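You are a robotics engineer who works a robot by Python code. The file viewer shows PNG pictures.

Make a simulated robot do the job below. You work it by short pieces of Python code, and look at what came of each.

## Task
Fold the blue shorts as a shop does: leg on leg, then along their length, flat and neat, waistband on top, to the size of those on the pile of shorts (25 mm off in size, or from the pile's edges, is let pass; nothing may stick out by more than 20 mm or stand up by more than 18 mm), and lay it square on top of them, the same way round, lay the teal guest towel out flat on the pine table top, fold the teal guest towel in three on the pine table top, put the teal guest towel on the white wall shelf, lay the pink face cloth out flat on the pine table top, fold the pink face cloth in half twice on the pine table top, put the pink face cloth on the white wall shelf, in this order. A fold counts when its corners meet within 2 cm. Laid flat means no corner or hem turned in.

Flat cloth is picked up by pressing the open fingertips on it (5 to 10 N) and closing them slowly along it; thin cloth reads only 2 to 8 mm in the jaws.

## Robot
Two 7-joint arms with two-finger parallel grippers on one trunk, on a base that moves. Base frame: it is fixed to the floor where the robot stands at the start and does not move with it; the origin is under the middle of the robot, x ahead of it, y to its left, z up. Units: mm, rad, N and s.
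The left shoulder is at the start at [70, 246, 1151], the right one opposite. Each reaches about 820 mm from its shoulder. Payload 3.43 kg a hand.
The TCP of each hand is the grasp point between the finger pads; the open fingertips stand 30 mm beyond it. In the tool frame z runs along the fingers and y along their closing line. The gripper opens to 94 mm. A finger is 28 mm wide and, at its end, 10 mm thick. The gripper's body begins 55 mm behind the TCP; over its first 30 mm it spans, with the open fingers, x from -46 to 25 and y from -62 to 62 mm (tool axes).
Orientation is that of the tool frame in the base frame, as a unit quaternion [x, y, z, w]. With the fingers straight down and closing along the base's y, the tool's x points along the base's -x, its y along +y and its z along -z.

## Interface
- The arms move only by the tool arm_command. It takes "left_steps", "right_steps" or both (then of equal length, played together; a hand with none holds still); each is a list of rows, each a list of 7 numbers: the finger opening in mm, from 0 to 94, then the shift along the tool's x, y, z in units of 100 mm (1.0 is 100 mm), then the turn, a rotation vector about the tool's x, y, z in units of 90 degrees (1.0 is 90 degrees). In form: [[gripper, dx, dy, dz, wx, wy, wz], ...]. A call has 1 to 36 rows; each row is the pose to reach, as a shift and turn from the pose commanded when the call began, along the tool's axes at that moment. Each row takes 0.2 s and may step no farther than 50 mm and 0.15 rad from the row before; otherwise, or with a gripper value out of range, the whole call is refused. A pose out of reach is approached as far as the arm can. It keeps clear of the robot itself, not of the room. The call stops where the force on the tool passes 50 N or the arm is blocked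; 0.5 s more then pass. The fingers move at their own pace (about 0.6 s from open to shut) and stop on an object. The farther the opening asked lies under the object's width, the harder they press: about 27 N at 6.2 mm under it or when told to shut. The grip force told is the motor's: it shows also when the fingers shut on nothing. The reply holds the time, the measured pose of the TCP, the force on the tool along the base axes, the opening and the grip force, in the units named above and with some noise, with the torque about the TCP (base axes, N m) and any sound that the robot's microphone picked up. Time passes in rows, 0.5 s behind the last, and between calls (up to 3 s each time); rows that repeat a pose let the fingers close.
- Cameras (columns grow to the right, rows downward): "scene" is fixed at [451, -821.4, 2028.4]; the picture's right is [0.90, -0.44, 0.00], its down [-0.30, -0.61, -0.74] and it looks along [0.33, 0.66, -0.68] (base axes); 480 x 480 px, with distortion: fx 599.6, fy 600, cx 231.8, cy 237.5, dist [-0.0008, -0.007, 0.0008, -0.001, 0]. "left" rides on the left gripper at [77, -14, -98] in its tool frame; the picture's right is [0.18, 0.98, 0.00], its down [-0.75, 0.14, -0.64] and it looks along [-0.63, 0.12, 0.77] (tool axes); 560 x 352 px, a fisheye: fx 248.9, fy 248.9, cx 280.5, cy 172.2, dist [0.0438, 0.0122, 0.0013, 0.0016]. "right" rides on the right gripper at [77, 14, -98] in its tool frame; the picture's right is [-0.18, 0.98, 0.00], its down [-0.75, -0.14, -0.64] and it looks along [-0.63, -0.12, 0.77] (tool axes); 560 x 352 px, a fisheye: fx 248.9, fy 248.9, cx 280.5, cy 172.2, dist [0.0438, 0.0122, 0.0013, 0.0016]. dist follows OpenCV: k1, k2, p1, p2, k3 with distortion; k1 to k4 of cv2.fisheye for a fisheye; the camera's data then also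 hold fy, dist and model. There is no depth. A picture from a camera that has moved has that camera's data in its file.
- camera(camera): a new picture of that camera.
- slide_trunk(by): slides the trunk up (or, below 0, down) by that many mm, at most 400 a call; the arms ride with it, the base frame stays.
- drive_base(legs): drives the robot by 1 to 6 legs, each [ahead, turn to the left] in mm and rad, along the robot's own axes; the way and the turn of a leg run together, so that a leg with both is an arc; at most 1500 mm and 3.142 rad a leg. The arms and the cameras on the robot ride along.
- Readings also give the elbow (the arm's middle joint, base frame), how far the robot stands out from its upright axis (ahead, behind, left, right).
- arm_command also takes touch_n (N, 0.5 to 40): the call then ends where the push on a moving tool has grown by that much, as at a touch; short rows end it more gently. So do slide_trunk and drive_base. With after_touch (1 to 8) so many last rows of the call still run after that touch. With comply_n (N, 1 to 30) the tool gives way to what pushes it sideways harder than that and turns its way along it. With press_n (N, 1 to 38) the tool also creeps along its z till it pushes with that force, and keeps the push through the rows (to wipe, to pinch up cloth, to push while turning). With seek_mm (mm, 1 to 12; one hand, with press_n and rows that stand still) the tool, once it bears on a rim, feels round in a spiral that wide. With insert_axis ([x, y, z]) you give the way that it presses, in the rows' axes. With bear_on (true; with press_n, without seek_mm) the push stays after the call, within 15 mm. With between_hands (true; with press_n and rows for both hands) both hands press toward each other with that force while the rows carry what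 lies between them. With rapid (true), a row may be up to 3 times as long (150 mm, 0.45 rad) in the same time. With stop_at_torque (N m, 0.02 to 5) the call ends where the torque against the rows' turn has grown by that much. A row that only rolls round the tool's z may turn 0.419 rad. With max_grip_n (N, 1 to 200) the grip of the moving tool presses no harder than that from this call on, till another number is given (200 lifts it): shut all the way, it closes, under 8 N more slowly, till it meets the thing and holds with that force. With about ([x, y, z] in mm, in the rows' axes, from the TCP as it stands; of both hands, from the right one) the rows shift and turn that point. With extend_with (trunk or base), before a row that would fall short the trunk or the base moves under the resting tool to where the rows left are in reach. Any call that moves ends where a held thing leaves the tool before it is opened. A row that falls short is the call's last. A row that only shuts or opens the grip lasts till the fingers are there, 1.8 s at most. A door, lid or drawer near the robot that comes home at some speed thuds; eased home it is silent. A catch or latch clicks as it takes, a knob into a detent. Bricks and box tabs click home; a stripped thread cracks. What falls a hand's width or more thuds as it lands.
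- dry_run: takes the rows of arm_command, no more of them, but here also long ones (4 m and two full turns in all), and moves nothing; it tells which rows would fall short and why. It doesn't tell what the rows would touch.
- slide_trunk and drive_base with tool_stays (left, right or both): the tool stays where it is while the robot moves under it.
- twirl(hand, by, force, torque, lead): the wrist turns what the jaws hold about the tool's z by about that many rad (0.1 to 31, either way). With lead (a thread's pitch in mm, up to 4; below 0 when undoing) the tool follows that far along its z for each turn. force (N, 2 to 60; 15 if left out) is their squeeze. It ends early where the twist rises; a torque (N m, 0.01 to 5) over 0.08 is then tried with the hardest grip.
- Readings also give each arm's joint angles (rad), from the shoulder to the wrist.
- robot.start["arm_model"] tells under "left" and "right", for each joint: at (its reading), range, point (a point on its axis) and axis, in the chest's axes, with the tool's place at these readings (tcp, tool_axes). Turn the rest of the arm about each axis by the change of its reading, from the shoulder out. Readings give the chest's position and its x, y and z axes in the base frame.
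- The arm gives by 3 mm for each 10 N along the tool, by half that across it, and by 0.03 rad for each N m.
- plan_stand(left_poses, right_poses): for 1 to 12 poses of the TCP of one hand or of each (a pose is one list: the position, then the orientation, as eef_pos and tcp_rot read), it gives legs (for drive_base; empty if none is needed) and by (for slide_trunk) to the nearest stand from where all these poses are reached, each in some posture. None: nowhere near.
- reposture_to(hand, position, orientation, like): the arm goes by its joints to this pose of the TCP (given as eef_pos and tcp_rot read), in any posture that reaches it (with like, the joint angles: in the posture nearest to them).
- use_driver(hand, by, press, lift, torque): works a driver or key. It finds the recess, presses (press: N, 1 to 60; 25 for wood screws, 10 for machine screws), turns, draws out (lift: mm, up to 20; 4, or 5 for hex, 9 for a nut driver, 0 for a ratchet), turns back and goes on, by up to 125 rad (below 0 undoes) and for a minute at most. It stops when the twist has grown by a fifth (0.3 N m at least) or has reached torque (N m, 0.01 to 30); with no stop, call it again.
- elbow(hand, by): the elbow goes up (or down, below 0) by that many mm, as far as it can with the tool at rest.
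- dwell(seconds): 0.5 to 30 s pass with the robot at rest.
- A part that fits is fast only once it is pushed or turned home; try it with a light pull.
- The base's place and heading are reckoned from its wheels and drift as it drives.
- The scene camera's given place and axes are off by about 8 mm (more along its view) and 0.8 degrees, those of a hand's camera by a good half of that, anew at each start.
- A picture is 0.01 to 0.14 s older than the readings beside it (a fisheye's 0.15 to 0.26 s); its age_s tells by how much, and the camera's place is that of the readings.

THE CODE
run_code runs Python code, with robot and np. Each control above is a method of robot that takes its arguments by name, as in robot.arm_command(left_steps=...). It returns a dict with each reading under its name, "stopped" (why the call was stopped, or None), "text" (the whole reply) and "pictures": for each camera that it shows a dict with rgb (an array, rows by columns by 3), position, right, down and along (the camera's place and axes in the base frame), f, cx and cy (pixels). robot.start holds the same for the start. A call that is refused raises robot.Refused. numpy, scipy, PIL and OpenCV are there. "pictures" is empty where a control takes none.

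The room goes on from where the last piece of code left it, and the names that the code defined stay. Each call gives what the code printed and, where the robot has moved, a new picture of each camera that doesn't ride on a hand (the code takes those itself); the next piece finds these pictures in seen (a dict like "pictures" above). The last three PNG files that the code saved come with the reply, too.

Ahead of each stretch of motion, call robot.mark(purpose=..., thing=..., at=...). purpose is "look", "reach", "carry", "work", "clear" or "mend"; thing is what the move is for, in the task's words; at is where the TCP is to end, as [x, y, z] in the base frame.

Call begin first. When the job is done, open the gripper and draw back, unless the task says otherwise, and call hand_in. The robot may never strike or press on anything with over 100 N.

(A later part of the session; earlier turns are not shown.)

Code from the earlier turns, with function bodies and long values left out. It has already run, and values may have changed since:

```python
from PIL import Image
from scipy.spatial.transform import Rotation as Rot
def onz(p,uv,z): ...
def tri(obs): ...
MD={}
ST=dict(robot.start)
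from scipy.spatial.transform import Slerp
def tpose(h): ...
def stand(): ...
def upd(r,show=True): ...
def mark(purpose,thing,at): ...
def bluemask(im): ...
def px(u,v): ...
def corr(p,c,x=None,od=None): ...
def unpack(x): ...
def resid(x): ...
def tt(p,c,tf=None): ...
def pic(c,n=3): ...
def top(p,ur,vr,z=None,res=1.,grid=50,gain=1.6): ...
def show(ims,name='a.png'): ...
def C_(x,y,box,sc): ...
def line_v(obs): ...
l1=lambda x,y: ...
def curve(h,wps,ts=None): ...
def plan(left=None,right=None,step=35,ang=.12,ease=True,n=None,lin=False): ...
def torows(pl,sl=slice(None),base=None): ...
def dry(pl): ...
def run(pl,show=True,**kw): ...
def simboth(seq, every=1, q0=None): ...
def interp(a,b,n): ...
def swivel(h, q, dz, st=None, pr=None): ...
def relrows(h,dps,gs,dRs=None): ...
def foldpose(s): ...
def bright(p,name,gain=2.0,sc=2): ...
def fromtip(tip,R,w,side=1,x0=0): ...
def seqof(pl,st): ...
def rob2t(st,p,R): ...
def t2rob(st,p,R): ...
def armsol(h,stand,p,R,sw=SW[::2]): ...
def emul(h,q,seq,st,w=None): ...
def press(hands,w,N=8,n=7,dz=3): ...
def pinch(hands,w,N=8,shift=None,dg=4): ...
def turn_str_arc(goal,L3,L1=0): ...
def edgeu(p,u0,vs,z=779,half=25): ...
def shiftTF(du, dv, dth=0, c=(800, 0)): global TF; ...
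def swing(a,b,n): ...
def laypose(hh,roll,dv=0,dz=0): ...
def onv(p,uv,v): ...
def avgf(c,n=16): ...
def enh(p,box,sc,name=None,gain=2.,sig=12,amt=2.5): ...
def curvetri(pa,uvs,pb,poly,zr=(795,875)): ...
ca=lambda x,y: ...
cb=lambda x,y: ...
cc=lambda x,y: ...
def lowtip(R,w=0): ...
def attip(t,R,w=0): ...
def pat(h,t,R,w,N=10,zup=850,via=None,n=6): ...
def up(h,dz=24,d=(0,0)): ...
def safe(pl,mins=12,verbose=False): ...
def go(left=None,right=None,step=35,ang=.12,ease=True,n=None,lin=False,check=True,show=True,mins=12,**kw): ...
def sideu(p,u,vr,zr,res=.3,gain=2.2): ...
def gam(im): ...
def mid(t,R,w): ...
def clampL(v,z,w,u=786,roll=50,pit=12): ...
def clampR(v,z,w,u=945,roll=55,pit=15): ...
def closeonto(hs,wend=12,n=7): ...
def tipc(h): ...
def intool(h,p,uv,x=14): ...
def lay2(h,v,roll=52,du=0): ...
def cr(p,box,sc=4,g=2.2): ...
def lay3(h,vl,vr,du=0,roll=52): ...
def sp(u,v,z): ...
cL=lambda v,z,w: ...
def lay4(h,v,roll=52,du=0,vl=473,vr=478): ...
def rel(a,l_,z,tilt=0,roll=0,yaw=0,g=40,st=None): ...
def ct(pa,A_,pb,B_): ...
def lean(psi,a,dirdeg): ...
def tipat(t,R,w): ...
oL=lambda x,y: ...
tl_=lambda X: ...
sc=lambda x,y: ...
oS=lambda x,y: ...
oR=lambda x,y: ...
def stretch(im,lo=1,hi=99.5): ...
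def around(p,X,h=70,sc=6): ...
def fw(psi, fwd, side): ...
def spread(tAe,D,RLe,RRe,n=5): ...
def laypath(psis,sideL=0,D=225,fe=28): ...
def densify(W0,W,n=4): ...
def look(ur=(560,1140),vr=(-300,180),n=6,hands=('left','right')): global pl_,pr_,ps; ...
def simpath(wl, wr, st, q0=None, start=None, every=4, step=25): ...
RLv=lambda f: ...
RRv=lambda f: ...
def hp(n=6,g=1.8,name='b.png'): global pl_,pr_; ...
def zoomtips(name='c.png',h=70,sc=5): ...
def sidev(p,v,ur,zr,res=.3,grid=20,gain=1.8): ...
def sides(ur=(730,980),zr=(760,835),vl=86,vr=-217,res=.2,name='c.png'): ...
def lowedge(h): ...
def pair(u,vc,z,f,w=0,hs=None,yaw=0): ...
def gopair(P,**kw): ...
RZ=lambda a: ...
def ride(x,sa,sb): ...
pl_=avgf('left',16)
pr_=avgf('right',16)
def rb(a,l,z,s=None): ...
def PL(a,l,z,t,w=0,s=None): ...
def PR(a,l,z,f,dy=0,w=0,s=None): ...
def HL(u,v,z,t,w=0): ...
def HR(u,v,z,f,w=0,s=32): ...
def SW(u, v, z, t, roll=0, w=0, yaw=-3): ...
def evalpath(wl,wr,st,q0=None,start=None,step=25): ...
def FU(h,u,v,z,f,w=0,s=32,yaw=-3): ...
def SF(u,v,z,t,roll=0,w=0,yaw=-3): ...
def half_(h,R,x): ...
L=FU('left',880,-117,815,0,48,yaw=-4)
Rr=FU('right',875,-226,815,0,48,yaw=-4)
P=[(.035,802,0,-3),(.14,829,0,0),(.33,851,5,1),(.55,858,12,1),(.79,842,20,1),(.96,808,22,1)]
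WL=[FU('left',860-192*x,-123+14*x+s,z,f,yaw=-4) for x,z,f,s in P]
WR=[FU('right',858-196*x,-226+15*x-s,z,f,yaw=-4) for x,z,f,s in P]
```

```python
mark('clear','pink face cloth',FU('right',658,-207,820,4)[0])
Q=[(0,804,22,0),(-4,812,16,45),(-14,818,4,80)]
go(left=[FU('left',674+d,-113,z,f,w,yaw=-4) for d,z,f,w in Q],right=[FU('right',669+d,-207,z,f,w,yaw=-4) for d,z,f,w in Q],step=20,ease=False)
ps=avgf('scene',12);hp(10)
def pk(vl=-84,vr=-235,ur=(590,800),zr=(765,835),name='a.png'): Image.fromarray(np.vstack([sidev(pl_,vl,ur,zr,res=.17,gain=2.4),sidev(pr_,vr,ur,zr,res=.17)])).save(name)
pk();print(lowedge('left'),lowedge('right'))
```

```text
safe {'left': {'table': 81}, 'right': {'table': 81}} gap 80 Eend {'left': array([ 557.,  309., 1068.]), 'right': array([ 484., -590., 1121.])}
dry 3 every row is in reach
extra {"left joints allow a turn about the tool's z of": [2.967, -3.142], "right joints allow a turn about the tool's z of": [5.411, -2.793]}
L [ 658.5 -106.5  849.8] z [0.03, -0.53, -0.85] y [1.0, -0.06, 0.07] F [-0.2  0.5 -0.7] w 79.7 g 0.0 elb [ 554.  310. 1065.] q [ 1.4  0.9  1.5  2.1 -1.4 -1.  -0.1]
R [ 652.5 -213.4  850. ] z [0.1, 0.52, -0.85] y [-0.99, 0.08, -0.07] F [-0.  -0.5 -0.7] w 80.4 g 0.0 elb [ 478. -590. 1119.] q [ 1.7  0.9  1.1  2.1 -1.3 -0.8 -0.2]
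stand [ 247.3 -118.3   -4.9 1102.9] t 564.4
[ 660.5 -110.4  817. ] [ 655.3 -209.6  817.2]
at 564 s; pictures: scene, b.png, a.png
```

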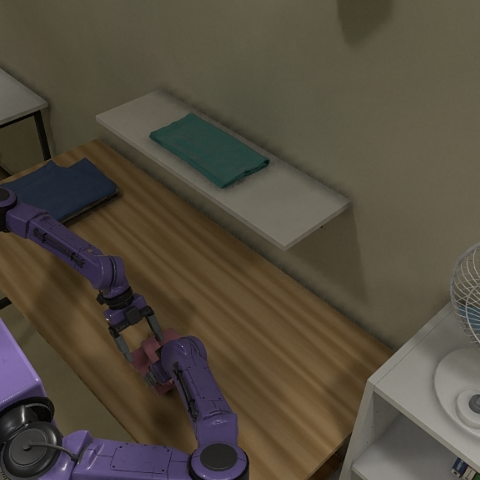

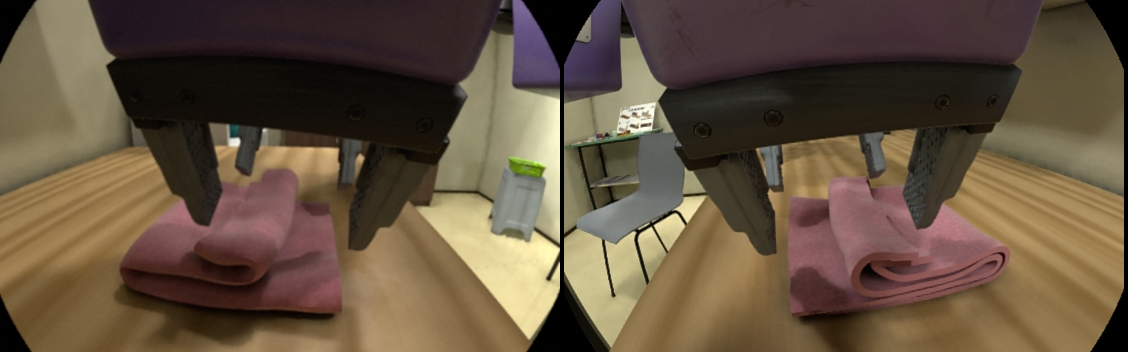

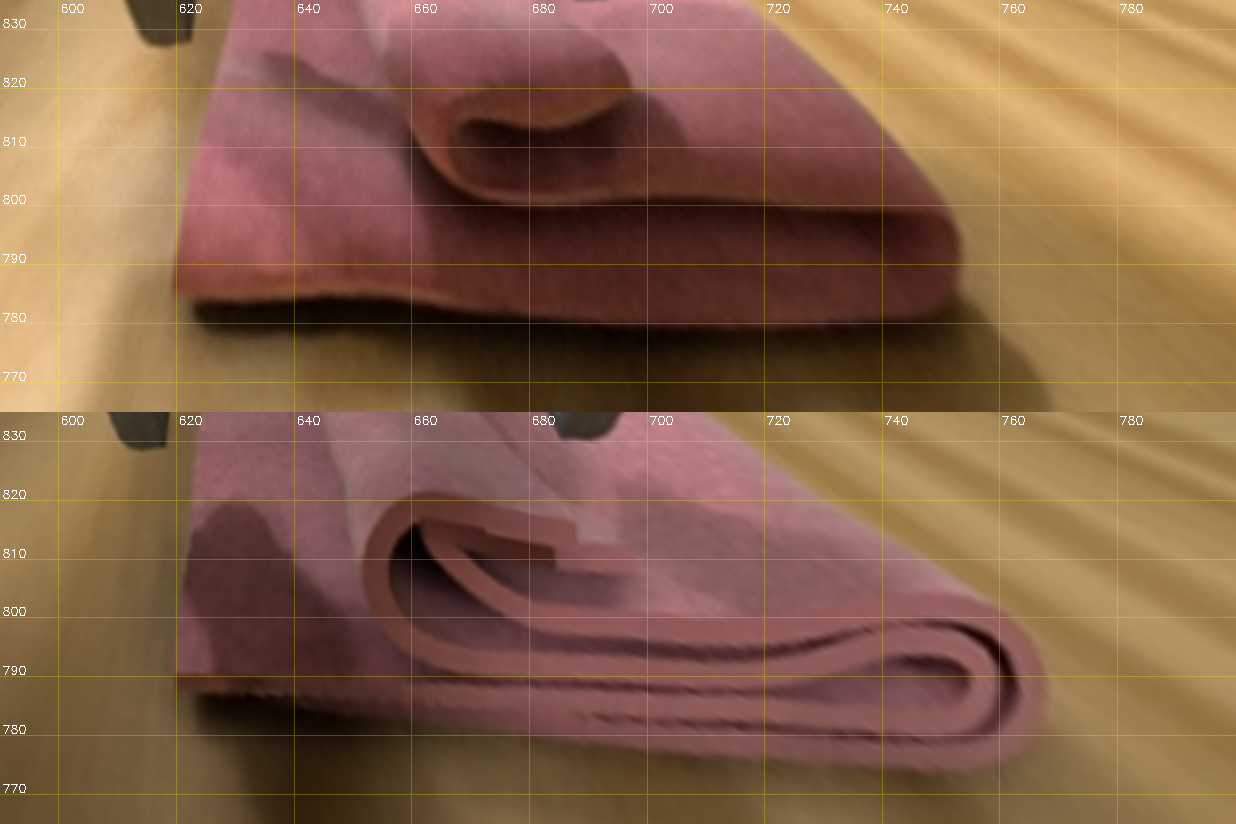

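```python
def RF(h,f,yaw=-4): return RZ(yaw)*(fw(-90,f,-32) if h=='left' else fw(90,f,32))
P=[(711,816,-2,84),(708,803,-9,84),(672,803,-12,84),(644,803,-12,84),(634,818,-10,80)]
WL=[fromtip((u,-116+(708-u)*.07,z+5),RF('left',f),w,1,14) for u,z,f,w in P];WR=[fromtip((u,-212+(708-u)*.07,z-1),RF('right',f),w,-1,14) for u,z,f,w in P]
mark('work','pink face cloth',WR[-1][0])
go(left=WL,right=WR,step=14)
ps=avgf('scene',12);hp(10);pk()
```

```text
safe {'left': {'table': 93}, 'right': {'table': 87}} gap 82 Eend {'left': array([ 552.,  315., 1071.]), 'right': array([ 478., -596., 1120.])}
dry 10 every row is in reach
extra {"left joints allow a turn about the tool's z of": [3.142, -4.887], "right joints allow a turn about the tool's z of": [5.061, -2.967]}
L [ 600.7 -104.2  862. ] z [-0.19, -0.52, -0.83] y [0.98, -0.07, -0.17] F [ 0.2  0.  -1.3] w 79.7 g 0.0 elb [ 551.  314. 1073.] q [ 1.4  0.9  1.4  2.2 -1.1 -1.1 -0. ]
R [ 600.2 -208.7  856.7] z [-0.11, 0.54, -0.84] y [-0.98, 0.07, 0.18] F [-0.1 -0.5  0. ] w 80.4 g 0.0 elb [ 474. -593. 1121.] q [ 1.7  0.9  1.1  2.2 -1.  -0.9 -0.3]
stand [ 247.3 -118.3   -4.9 1101.9] t 566.8
at 567 s; pictures: scene, b.png, a.png
```

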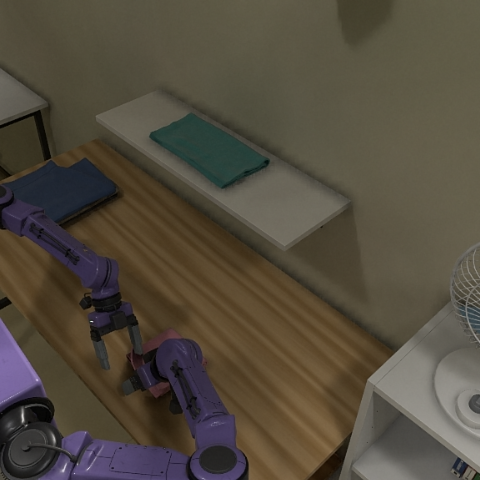

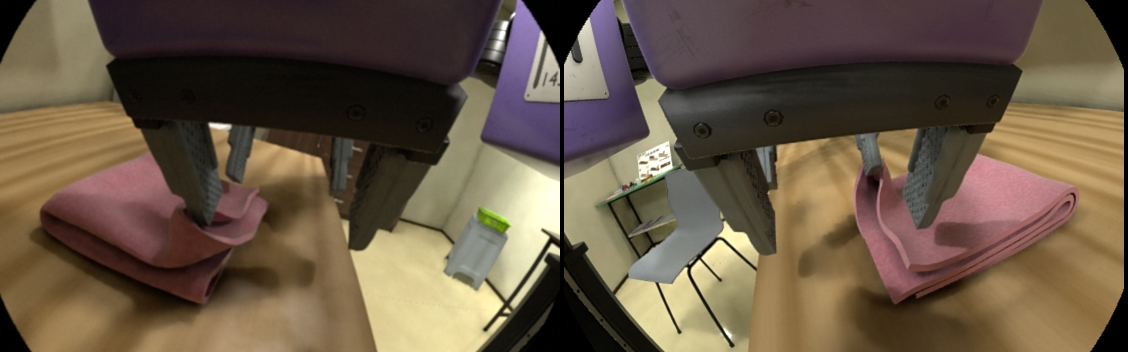

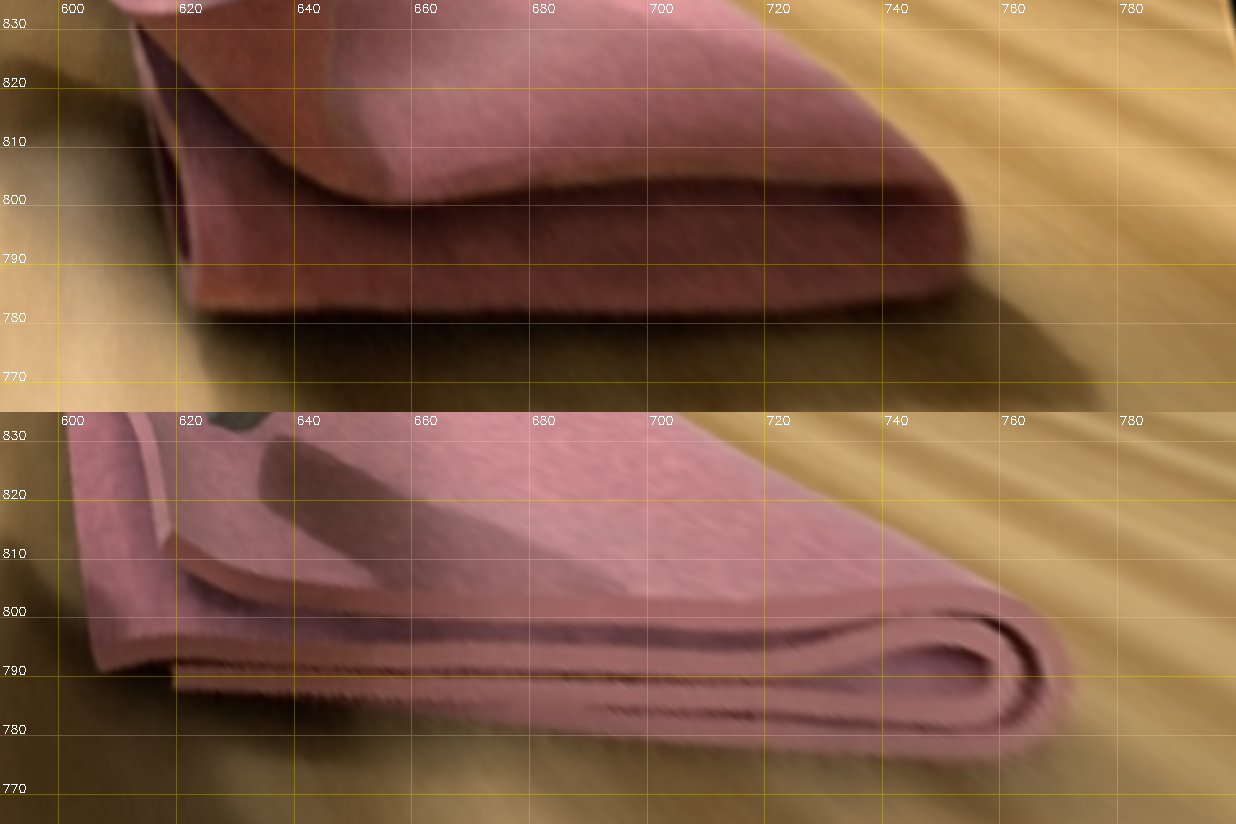

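```python
pl_=avgf('left',16);pr_=avgf('right',16)
Image.fromarray(enh(pl_,(275,35,445,200),6,None,1.8,10,1.5)[::-1,::-1]).save('a.png')
Image.fromarray(enh(pr_,(170,40,290,225),6,None,1.7,10,1.5)[::-1,::-1]).save('b.png')
for h in MD:
    p,R=tpose(h);s=1 if h=='left' else -1;print(h,[(p+R.apply([x,s*40,30])).round() for x in(14,-14)])
```

```text
left [array([ 634., -111.,  823.]), array([ 635., -135.,  837.])]
right [array([ 634., -207.,  817.]), array([ 638., -184.,  832.])]
at 567 s; pictures: a.png, b.png
```

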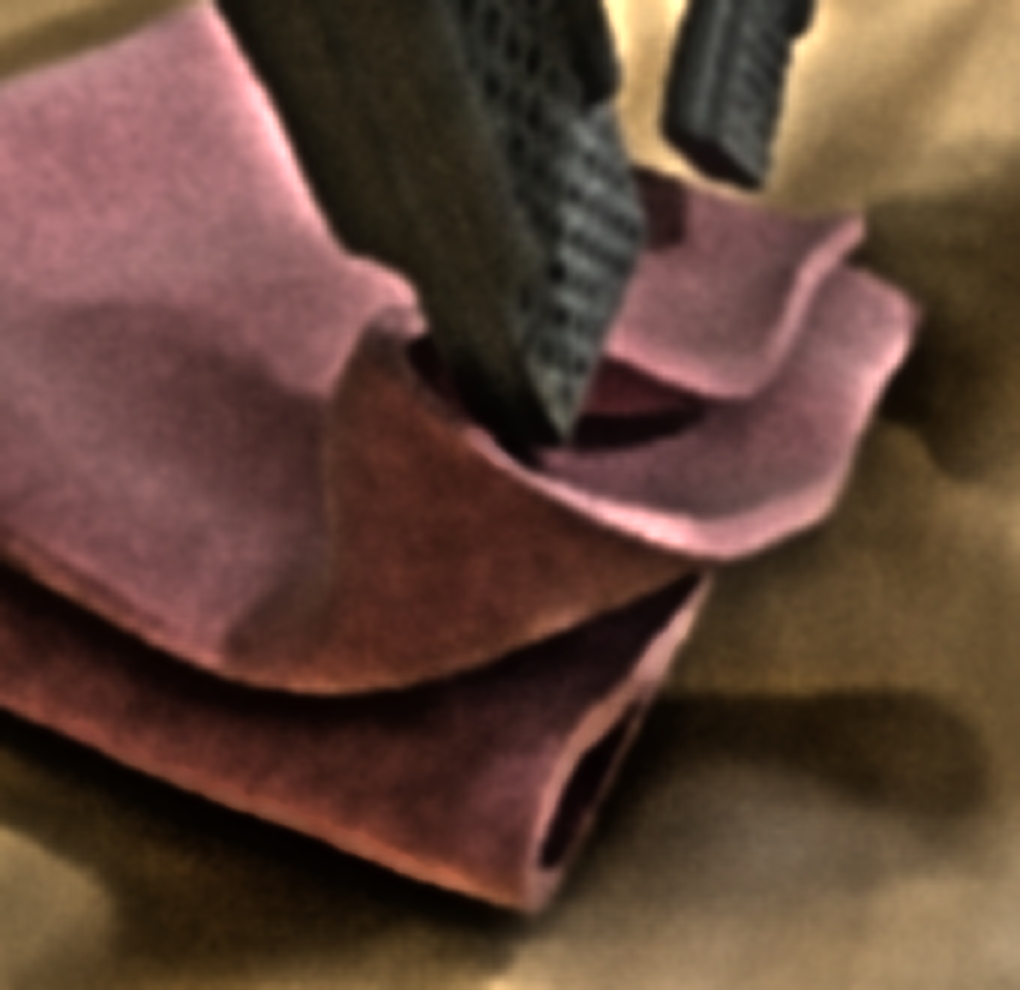

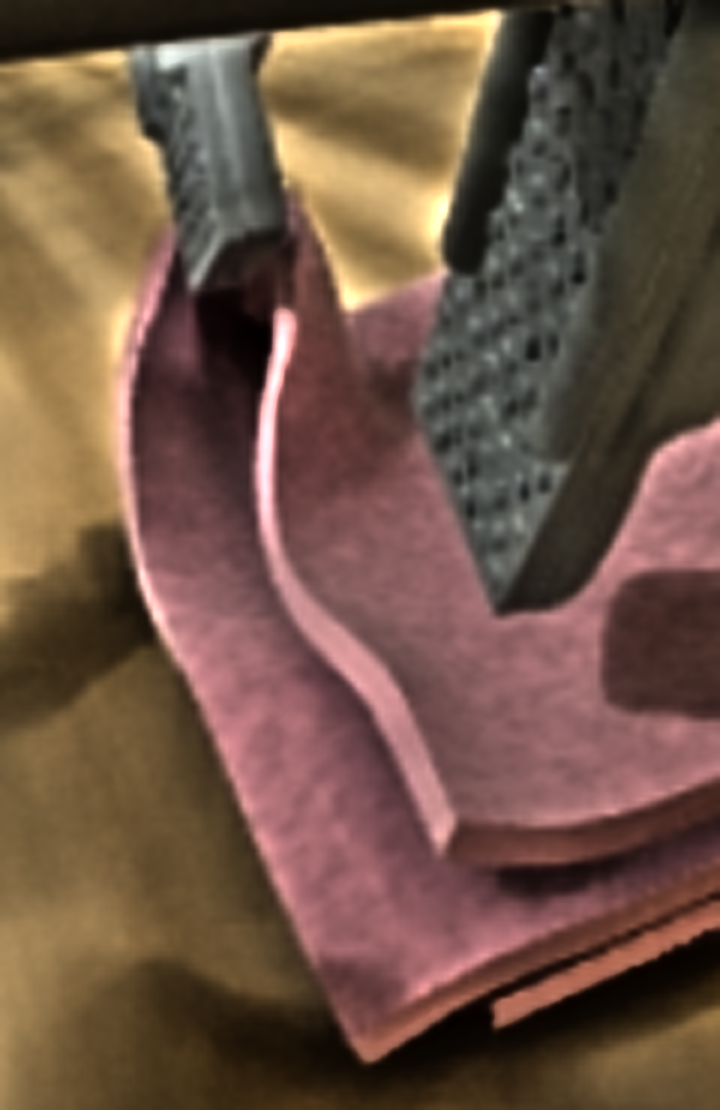

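```python
def CF(x,y,box,sc):
    # pixel of a crop that was shown turned by 180 deg
    W,H=(box[2]-box[0])*sc,(box[3]-box[1])*sc;return C_(W-1-x,H-1-y,box,sc)
bl,br=(275,35,445,200),(170,40,290,225)
print('P3',tri([(pl_,CF(920,315,bl,6)),(pr_,CF(368,1052,br,6))]))
print('P4',tri([(pl_,CF(860,228,bl,6)),(pr_,CF(448,842,br,6))]))
for z in(783,785,787): print('P2',onz(pr_,CF(495,1015,br,6),z))
print('base left corner',onz(pl_,CF(532,890,bl,6),785))
print('top peak',tri([(pl_,CF(385,315,bl,6)),(pr_,CF(293,192,br,6))]))
```

```text
P3 (array([ 604.8, -232.2,  789. ]), [np.float64(2.9283434610835415), np.float64(2.928343461083659)])
P4 (array([ 618.4, -226.9,  804.8]), [np.float64(2.3484824771398274), np.float64(2.3484824771396937)])
P2 [[ 621.5 -229.4  783. ]]
P2 [[ 621. -231.  785.]]
P2 [[ 620.4 -232.6  787. ]]
base left corner [[623.  -85.3 785. ]]
top peak (array([ 655.3, -111.9,  829.8]), [np.float64(1.7328544273481925), np.float64(1.7328544273482933)])
at 567 s; pictures: none, as the robot has not moved
```

```python
def BT(h,u,v,z,f=-12,w=80): return attip((u,v,z),RF(h,f),w)
WL=[BT('left',644,-111,842),BT('left',676,-106,843),BT('left',678,-104,822),BT('left',660,-103,809),BT('left',645,-102,798),BT('left',642,-102,789.5)]
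WR=[BT('right',642,-208,814),BT('right',640,-209,811),BT('right',638,-210,808),BT('right',636,-211,804),BT('right',634,-212,798),BT('right',634,-212,790.5)]
mark('mend','pink face cloth',WL[-1][0])
go(left=WL,right=WR,step=12,show=False);print(ST['left_force'],ST['right_force'])
go(left=[BT('left',643,-103,806),BT('left',690,-108,826,-8)],right=[BT('right',635,-212,806),BT('right',690,-214,826,-8)],step=16,check=False)
ps=avgf('scene',12);hp(10);pk()
```

```text
safe {'left': {'table': 76}, 'right': {'table': 77}} gap 82 Eend {'left': array([ 548.,  318., 1061.]), 'right': array([ 478., -597., 1110.])}
dry 13 every row is in reach
[0.8, 0.2, 1.6] [0.1, 0.6, 2.7]
extra {"left joints allow a turn about the tool's z of": [2.967, -4.887], "right joints allow a turn about the tool's z of": [4.887, -2.793]}
L [ 644.9 -101.1  863.9] z [-0.16, -0.52, -0.84] y [0.99, -0.07, -0.14] F [-0.3  0.3  0. ] w 79.7 g 0.0 elb [ 556.  308. 1071.] q [ 1.4  0.9  1.5  2.1 -1.1 -1.2 -0.1]
R [ 645.1 -214.8  863.9] z [-0.09, 0.53, -0.84] y [-0.99, 0.07, 0.15] F [0.2 0.1 0.2] w 80.4 g 0.0 elb [ 485. -584. 1121.] q [ 1.7  0.9  1.2  2.  -0.9 -1.  -0.3]
stand [ 247.3 -118.3   -4.9 1101.7] t 571.4
at 571 s; pictures: scene, b.png, a.png
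```

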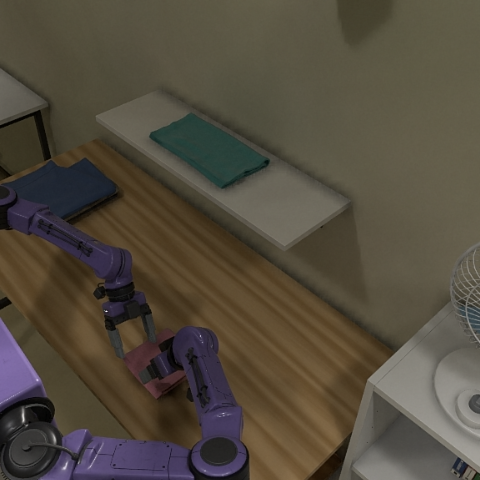

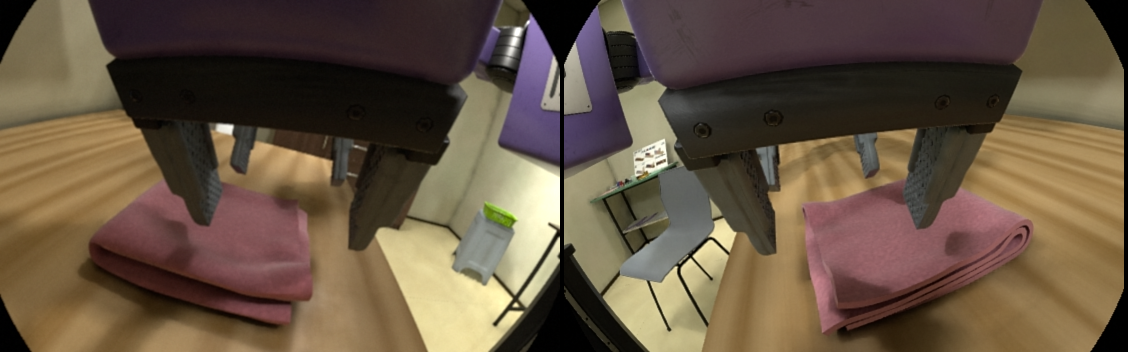

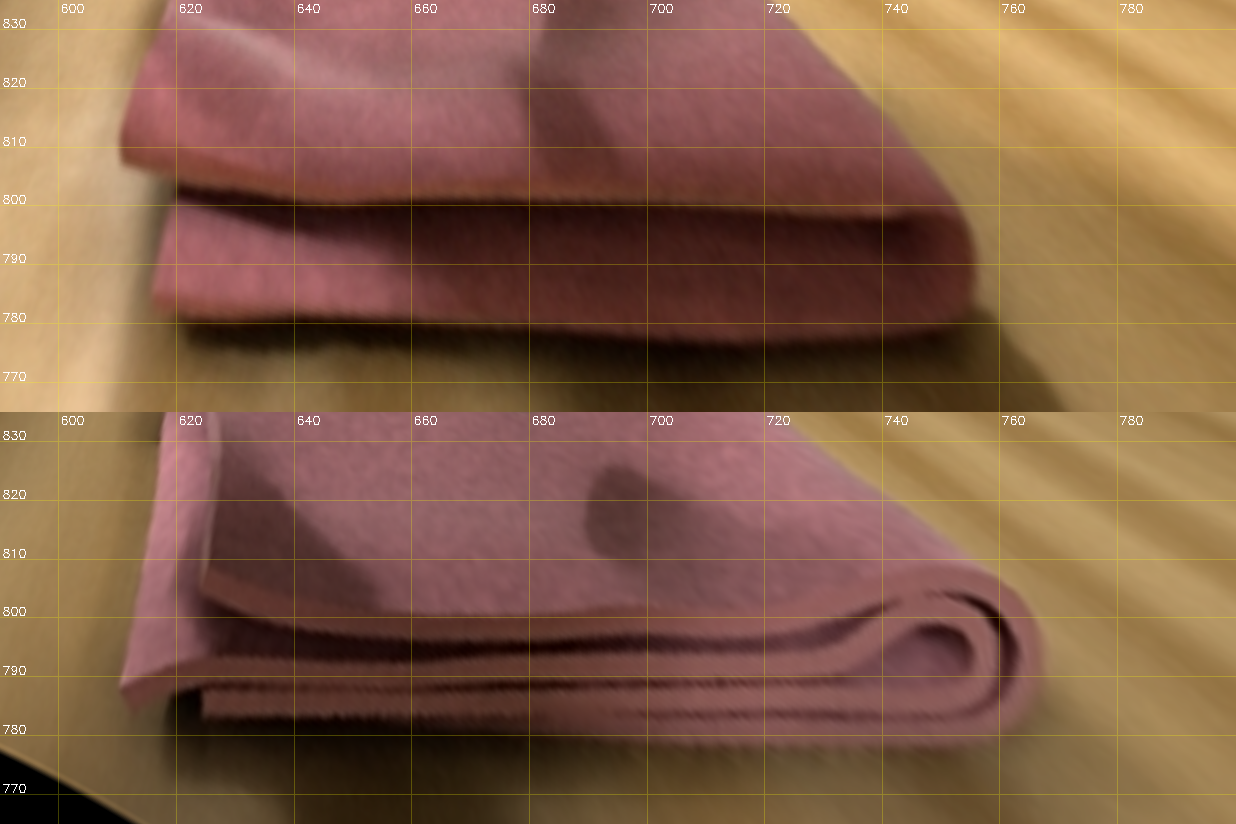

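```python
WL=[BT('left',728,-112,815,-10),BT('left',736,-112,797,-10)];WR=[BT('right',736,-218,816,-10),BT('right',746,-218,798.5,-10)]
mark('work','pink face cloth',WR[-1][0])
go(left=WL,right=WR,step=14,show=False,check=False);print(ST['left_force'],ST['right_force'])
go(left=[BT('left',741,-112,797,-10)],right=[BT('right',754,-218,798.5,-10)],step=3,ease=False,check=False,show=False);print(ST['left_force'],ST['right_force'])
go(left=[BT('left',741,-112,815,-10),FU('left',668,-106,826,-2,66,yaw=-2)],right=[BT('right',754,-218,816,-10),FU('right',668,-211,826,-2,66,yaw=-2)],step=16,check=False)
ps=avgf('scene',12);hp(10);pk()
```

```text
[-0.6, -0.2, -0.2] [0.1, -0.3, 1.0]
[-0.9, -0.1, -0.5] [-0.4, -0.4, 0.7]
extra {"left joints allow a turn about the tool's z of": [2.967, -5.061], "right joints allow a turn about the tool's z of": [5.061, -2.793]}
L [ 669.4 -102.6  858.9] z [-0.05, -0.53, -0.85] y [1.0, -0.03, -0.04] F [ 0.1  0.9 -0.9] w 65.7 g 0.1 elb [ 557.  307. 1070.] q [ 1.4  0.9  1.5  2.  -1.2 -1.1 -0.1]
R [ 668.5 -215.2  858.6] z [-0.01, 0.53, -0.85] y [-1.0, 0.03, 0.03] F [ 0.2 -0.5  0.3] w 65.2 g 0.0 elb [ 489. -580. 1121.] q [ 1.7  0.8  1.2  2.  -1.  -0.9 -0.4]
stand [ 247.3 -118.3   -4.9 1099.2] t 575.7
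at 576 s; pictures: scene, b.png, a.png
```

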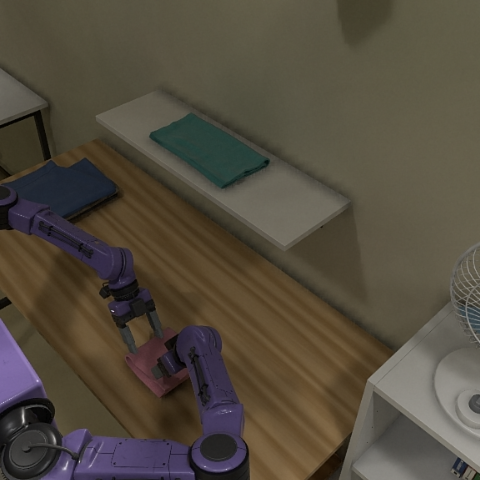

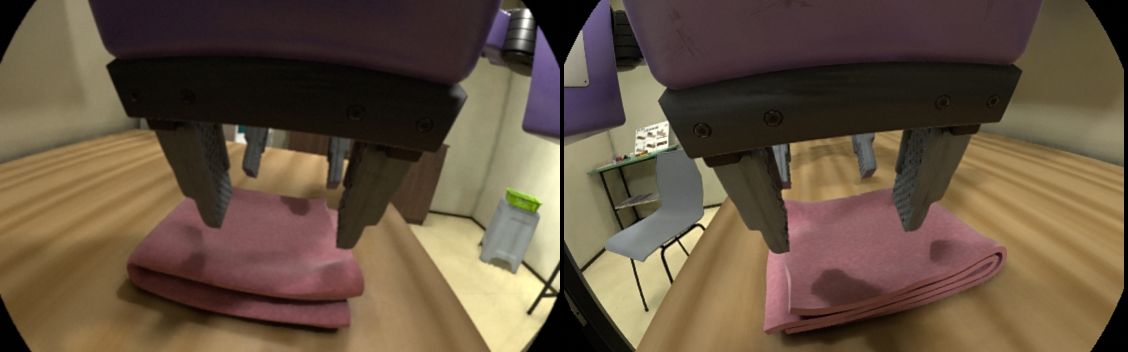

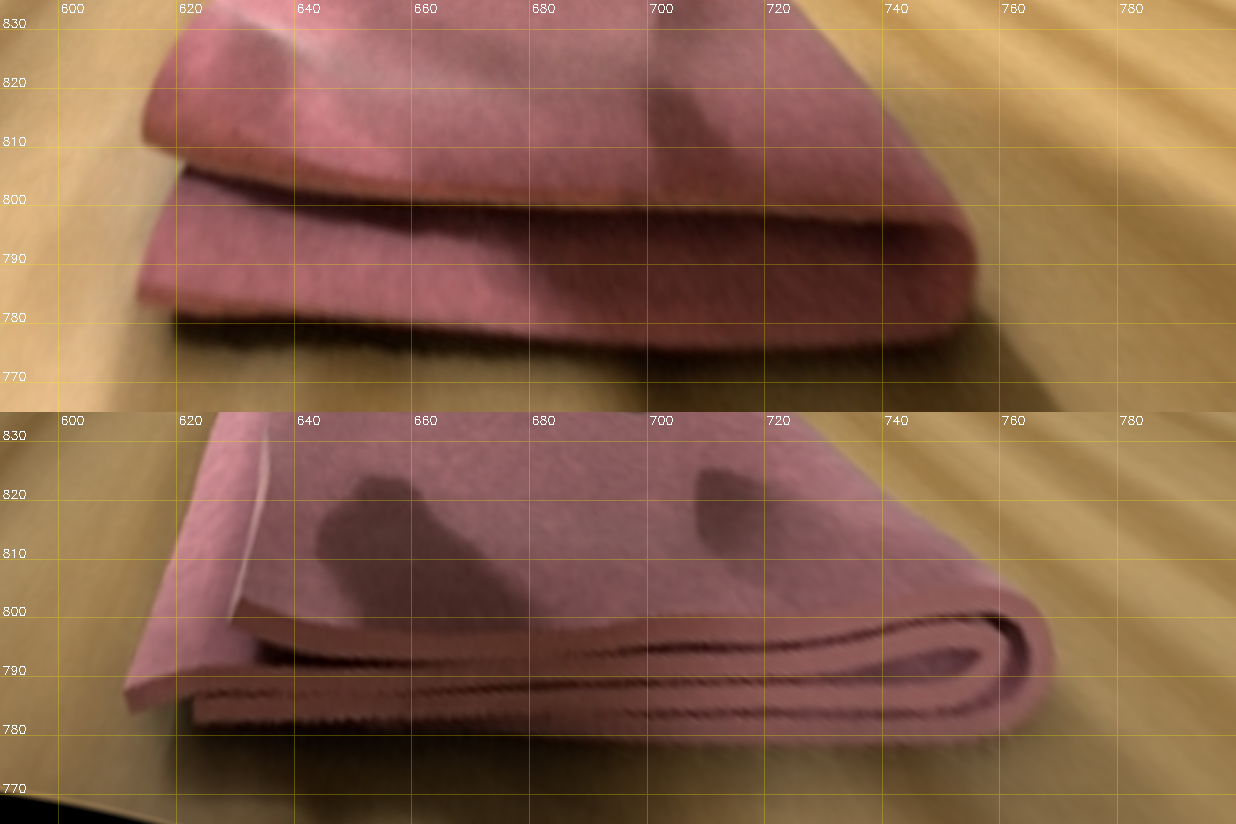

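```python
mark('mend','pink face cloth',BT('right',668,-216,792)[0])
go(right=[BT('right',682,-216,806,-10,66),BT('right',678,-216,792,-10,66)],step=12,show=False,check=False);print(ST['right_force'],tpose('right')[0]+lowtip(tpose('right')[1],66))
go(right=[BT('right',669,-217,792,-10,66)],step=3,ease=False,check=False,show=False);print(ST['right_force'])
go(right=[BT('right',669,-217,804,-10,66),FU('right',660,-211,820,-2,62,yaw=-2)],step=14,check=False)
hp(10);pk()
```

```text
[0.9, 0.1, 2.2] [ 679.1 -216.2  792.5]
[1.7, 0.3, 2.5]
extra {"right joints allow a turn about the tool's z of": [5.061, -2.793]}
L [ 669.6 -102.6  858.9] z [-0.05, -0.53, -0.85] y [1.0, -0.03, -0.04] F [ 0.2  1.  -0.5] w 65.7 g 0.1 elb [ 557.  307. 1069.] q [ 1.4  0.9  1.5  2.  -1.2 -1.1 -0.1]
R [ 660.1 -215.   852.4] z [-0.01, 0.53, -0.85] y [-1.0, 0.03, 0.04] F [-0.2 -0.4 -0.3] w 62.3 g 0.1 elb [ 487. -581. 1120.] q [ 1.7  0.8  1.1  2.  -1.  -0.9 -0.4]
stand [ 247.3 -118.3   -4.9 1096.9] t 579.6
at 580 s; pictures: scene, b.png, a.png
```

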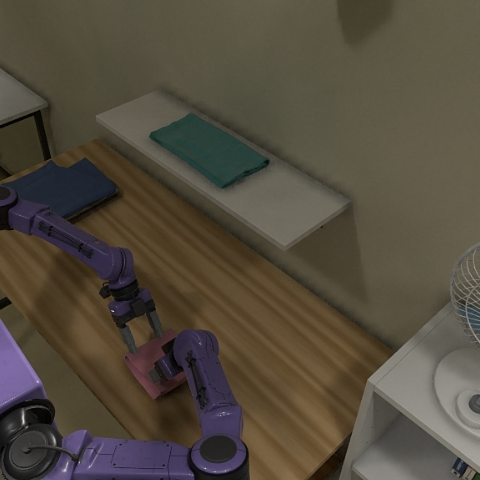

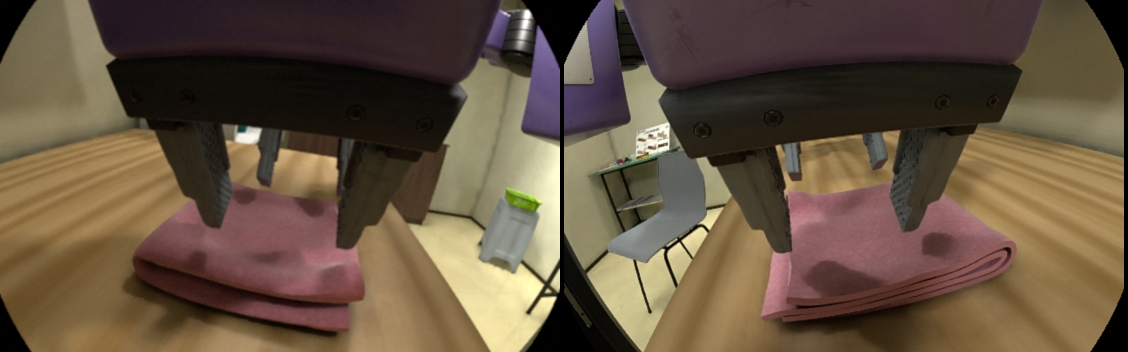

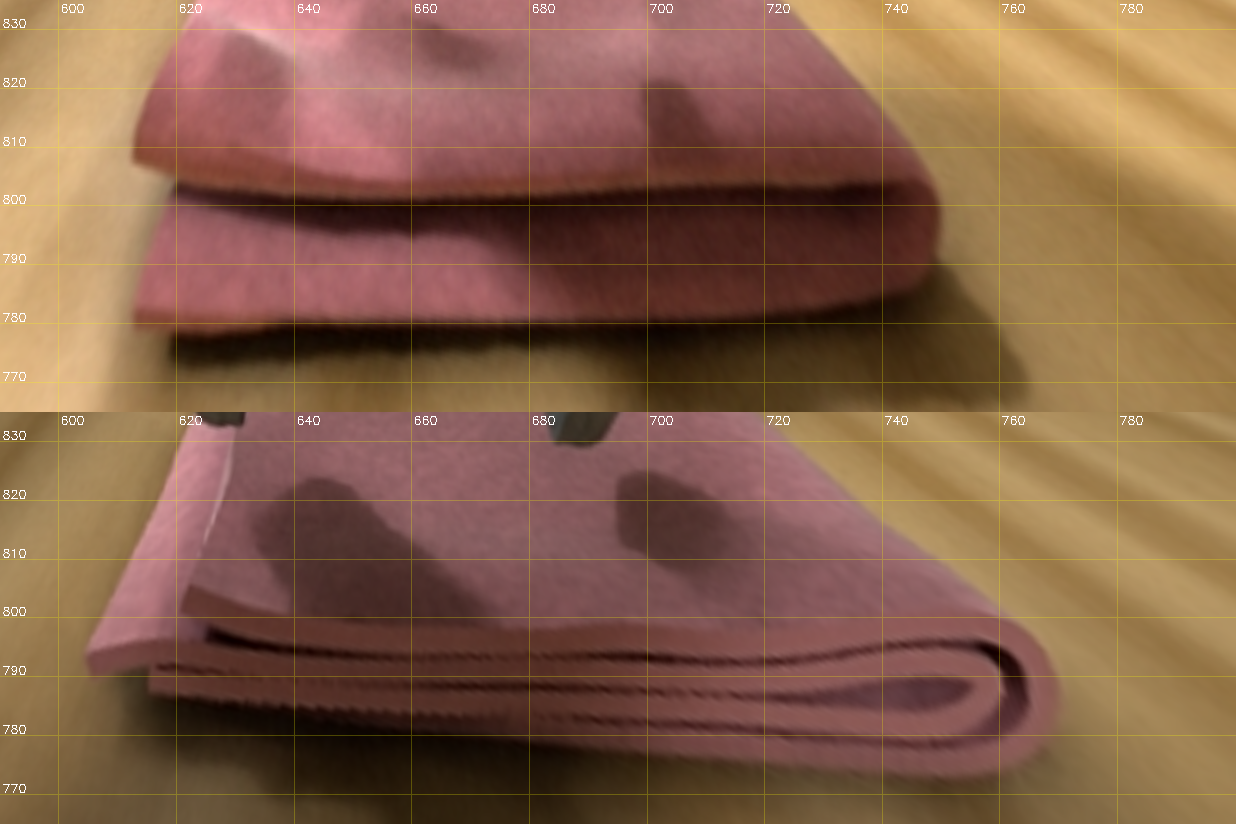

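```python
F0=np.array(ST['right_force'])
go(right=[BT('right',700,-219,806,-10,62),BT('right',704,-219,795,-10,62)],step=12,show=False,check=False)
print(F0,ST['right_force'],tpose('right')[0]+lowtip(tpose('right')[1],62))
pr_=avgf('right',16);pl_=avgf('left',16)
p,R=tpose('right');t=p+lowtip(R,62)
show([around(pr_,t,45,8)[0][::-1,::-1],around(pl_,t,22,16)[0][::-1,::-1]],'a.png')
fs=[robot.camera(camera='right') for _ in range(12)];print(np.mean([f['right_force'] for f in fs],0) if 'right_force' in fs[0] else list(fs[0].keys()))
```

```text
[-0.1 -0.4 -0.3] [-0.4, -0.6, 1.4] [ 704.5 -218.9  795.1]
['stopped', 'text', 'taken', 'pictures']
at 581 s; pictures: scene, a.png
```

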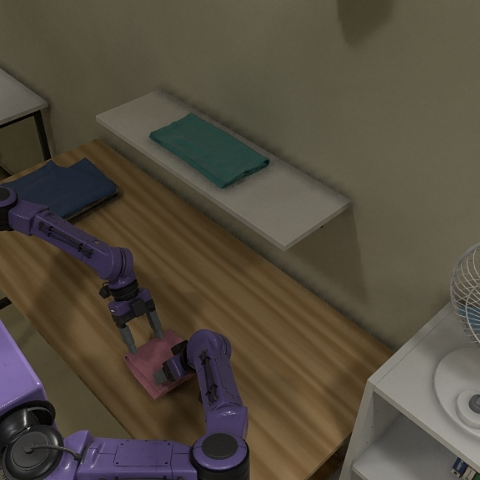

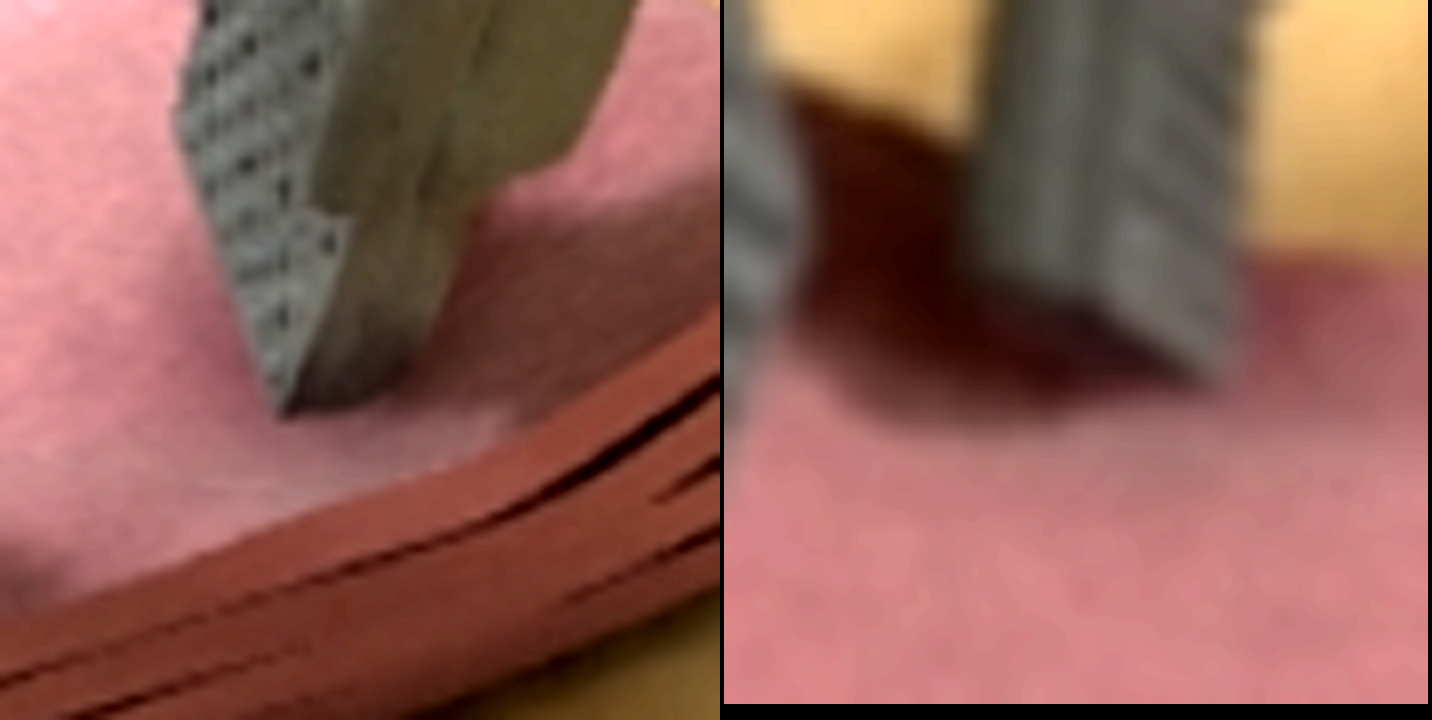

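```python
upd(robot.arm_command(right_steps=relrows('right',[(0,0,1.7),(0,0,1.7),(0,0,1.7)],[62]*3)),False);print(ST['right_force'],ST.get('right_mean force'),tpose('right')[0]+lowtip(tpose('right')[1],62))
upd(robot.arm_command(right_steps=relrows('right',[(-2,0,0),(-5,-.3,0),(-8,-.6,0),(-8,-.6,0)],[62]*4)),False);print(ST['right_force'],ST.get('right_mean force'))
go(right=[BT('right',696,-219,808,-10,62),FU('right',660,-211,820,-2,62,yaw=-5)],step=14,check=False)
hp(10);pk()
```

```text
[-0.2, -0.1, 1.0] [-0.4, -0.09, 1.13] [ 704.4 -219.   796.1]
[0.8, 0.2, 1.3] [-0.4, -0.09, 1.13]
extra {"right joints allow a turn about the tool's z of": [5.061, -2.793]}
L [ 669.4 -102.6  858.9] z [-0.05, -0.53, -0.85] y [1.0, -0.03, -0.04] F [ 0.1  0.6 -0.2] w 65.7 g 0.1 elb [ 557.  307. 1066.] q [ 1.5  0.9  1.5  2.1 -1.2 -1.1 -0.1]
R [ 660.8 -214.7  853.2] z [0.02, 0.53, -0.85] y [-1.0, 0.09, 0.04] F [ 0.2 -0.7 -0.3] w 62.3 g 0.0 elb [ 485. -582. 1124.] q [ 1.8  0.8  1.1  2.  -1.  -0.9 -0.3]
stand [ 247.3 -118.3   -4.9 1092.1] t 583.7
at 584 s; pictures: scene, b.png, a.png
```

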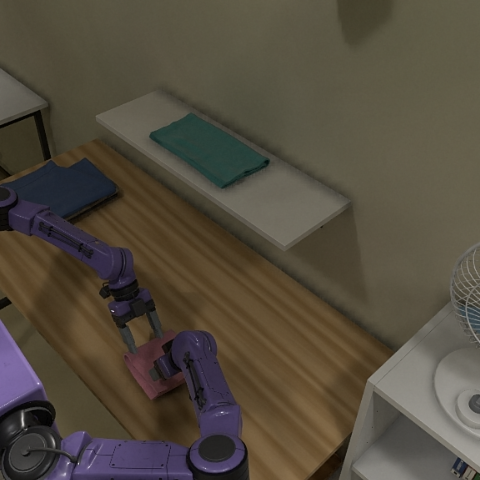

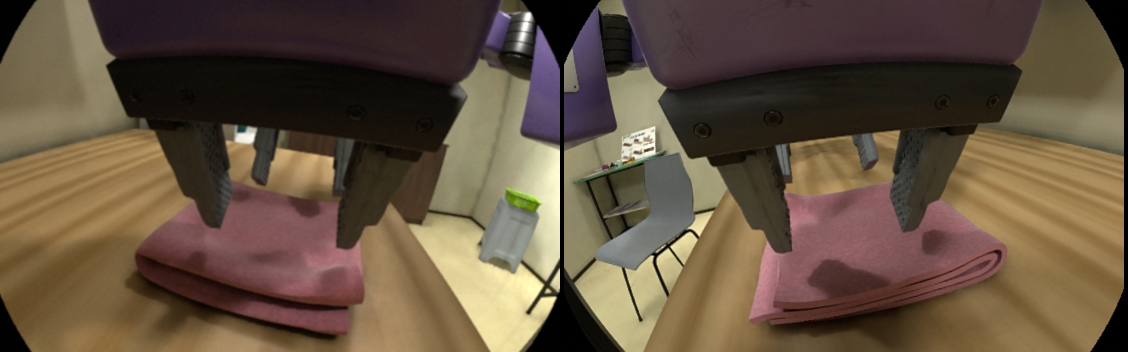

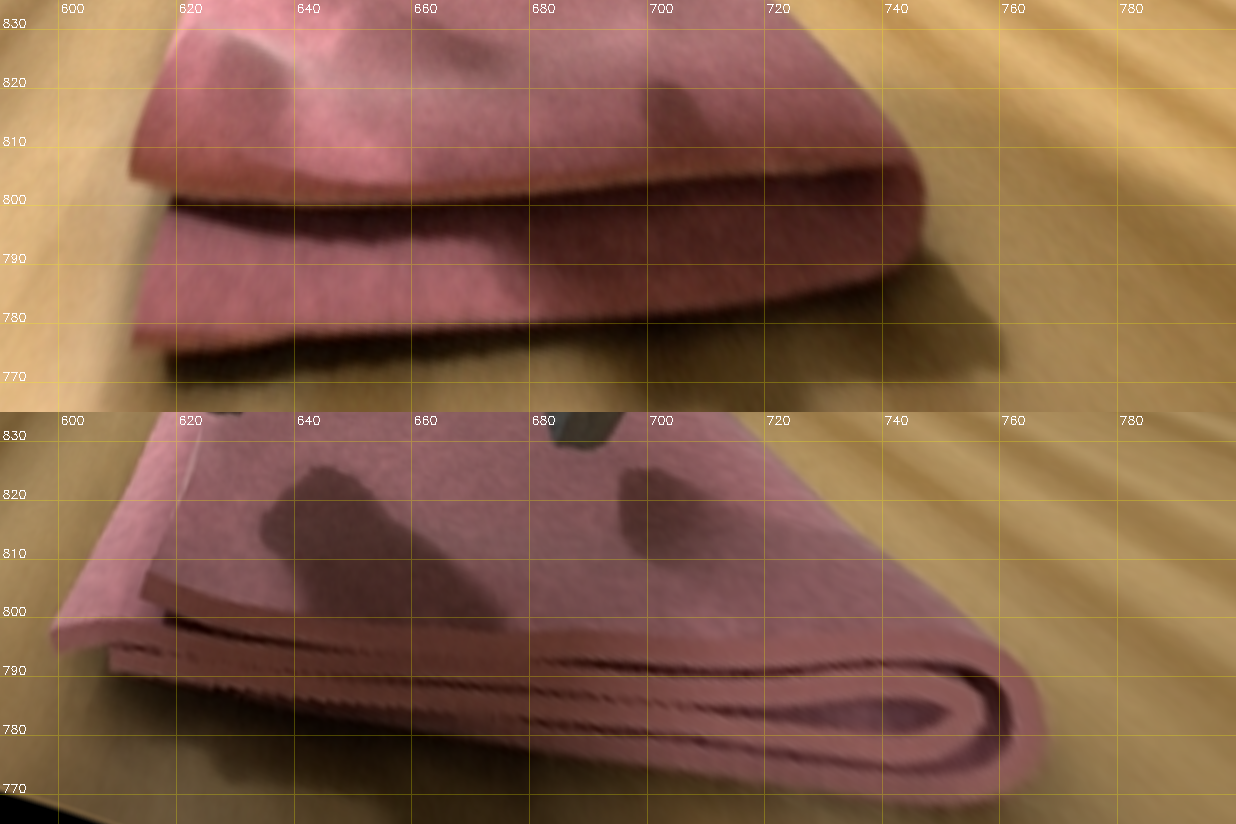

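```python
pl_=avgf('left',24);pr_=avgf('right',24);ps=avgf('scene',32)
a,br=around(pr_,(612,-224,792),30,12);c,bl=around(pl_,(612,-224,792),20,18);show([a,c],'a.png');print(br,bl)
c,bs=around(ps,(650,-180,790),30,14);show([c],'b.png');print(bs)
print(pl_['position'],pr_['position'])
```

```text
(317, 13, 377, 73) (204, 117, 244, 157)
(127, 342, 187, 402)
[659.6  16.3 902. ] [ 639.  -330.   895.7]
at 584 s; pictures: a.png, b.png
```

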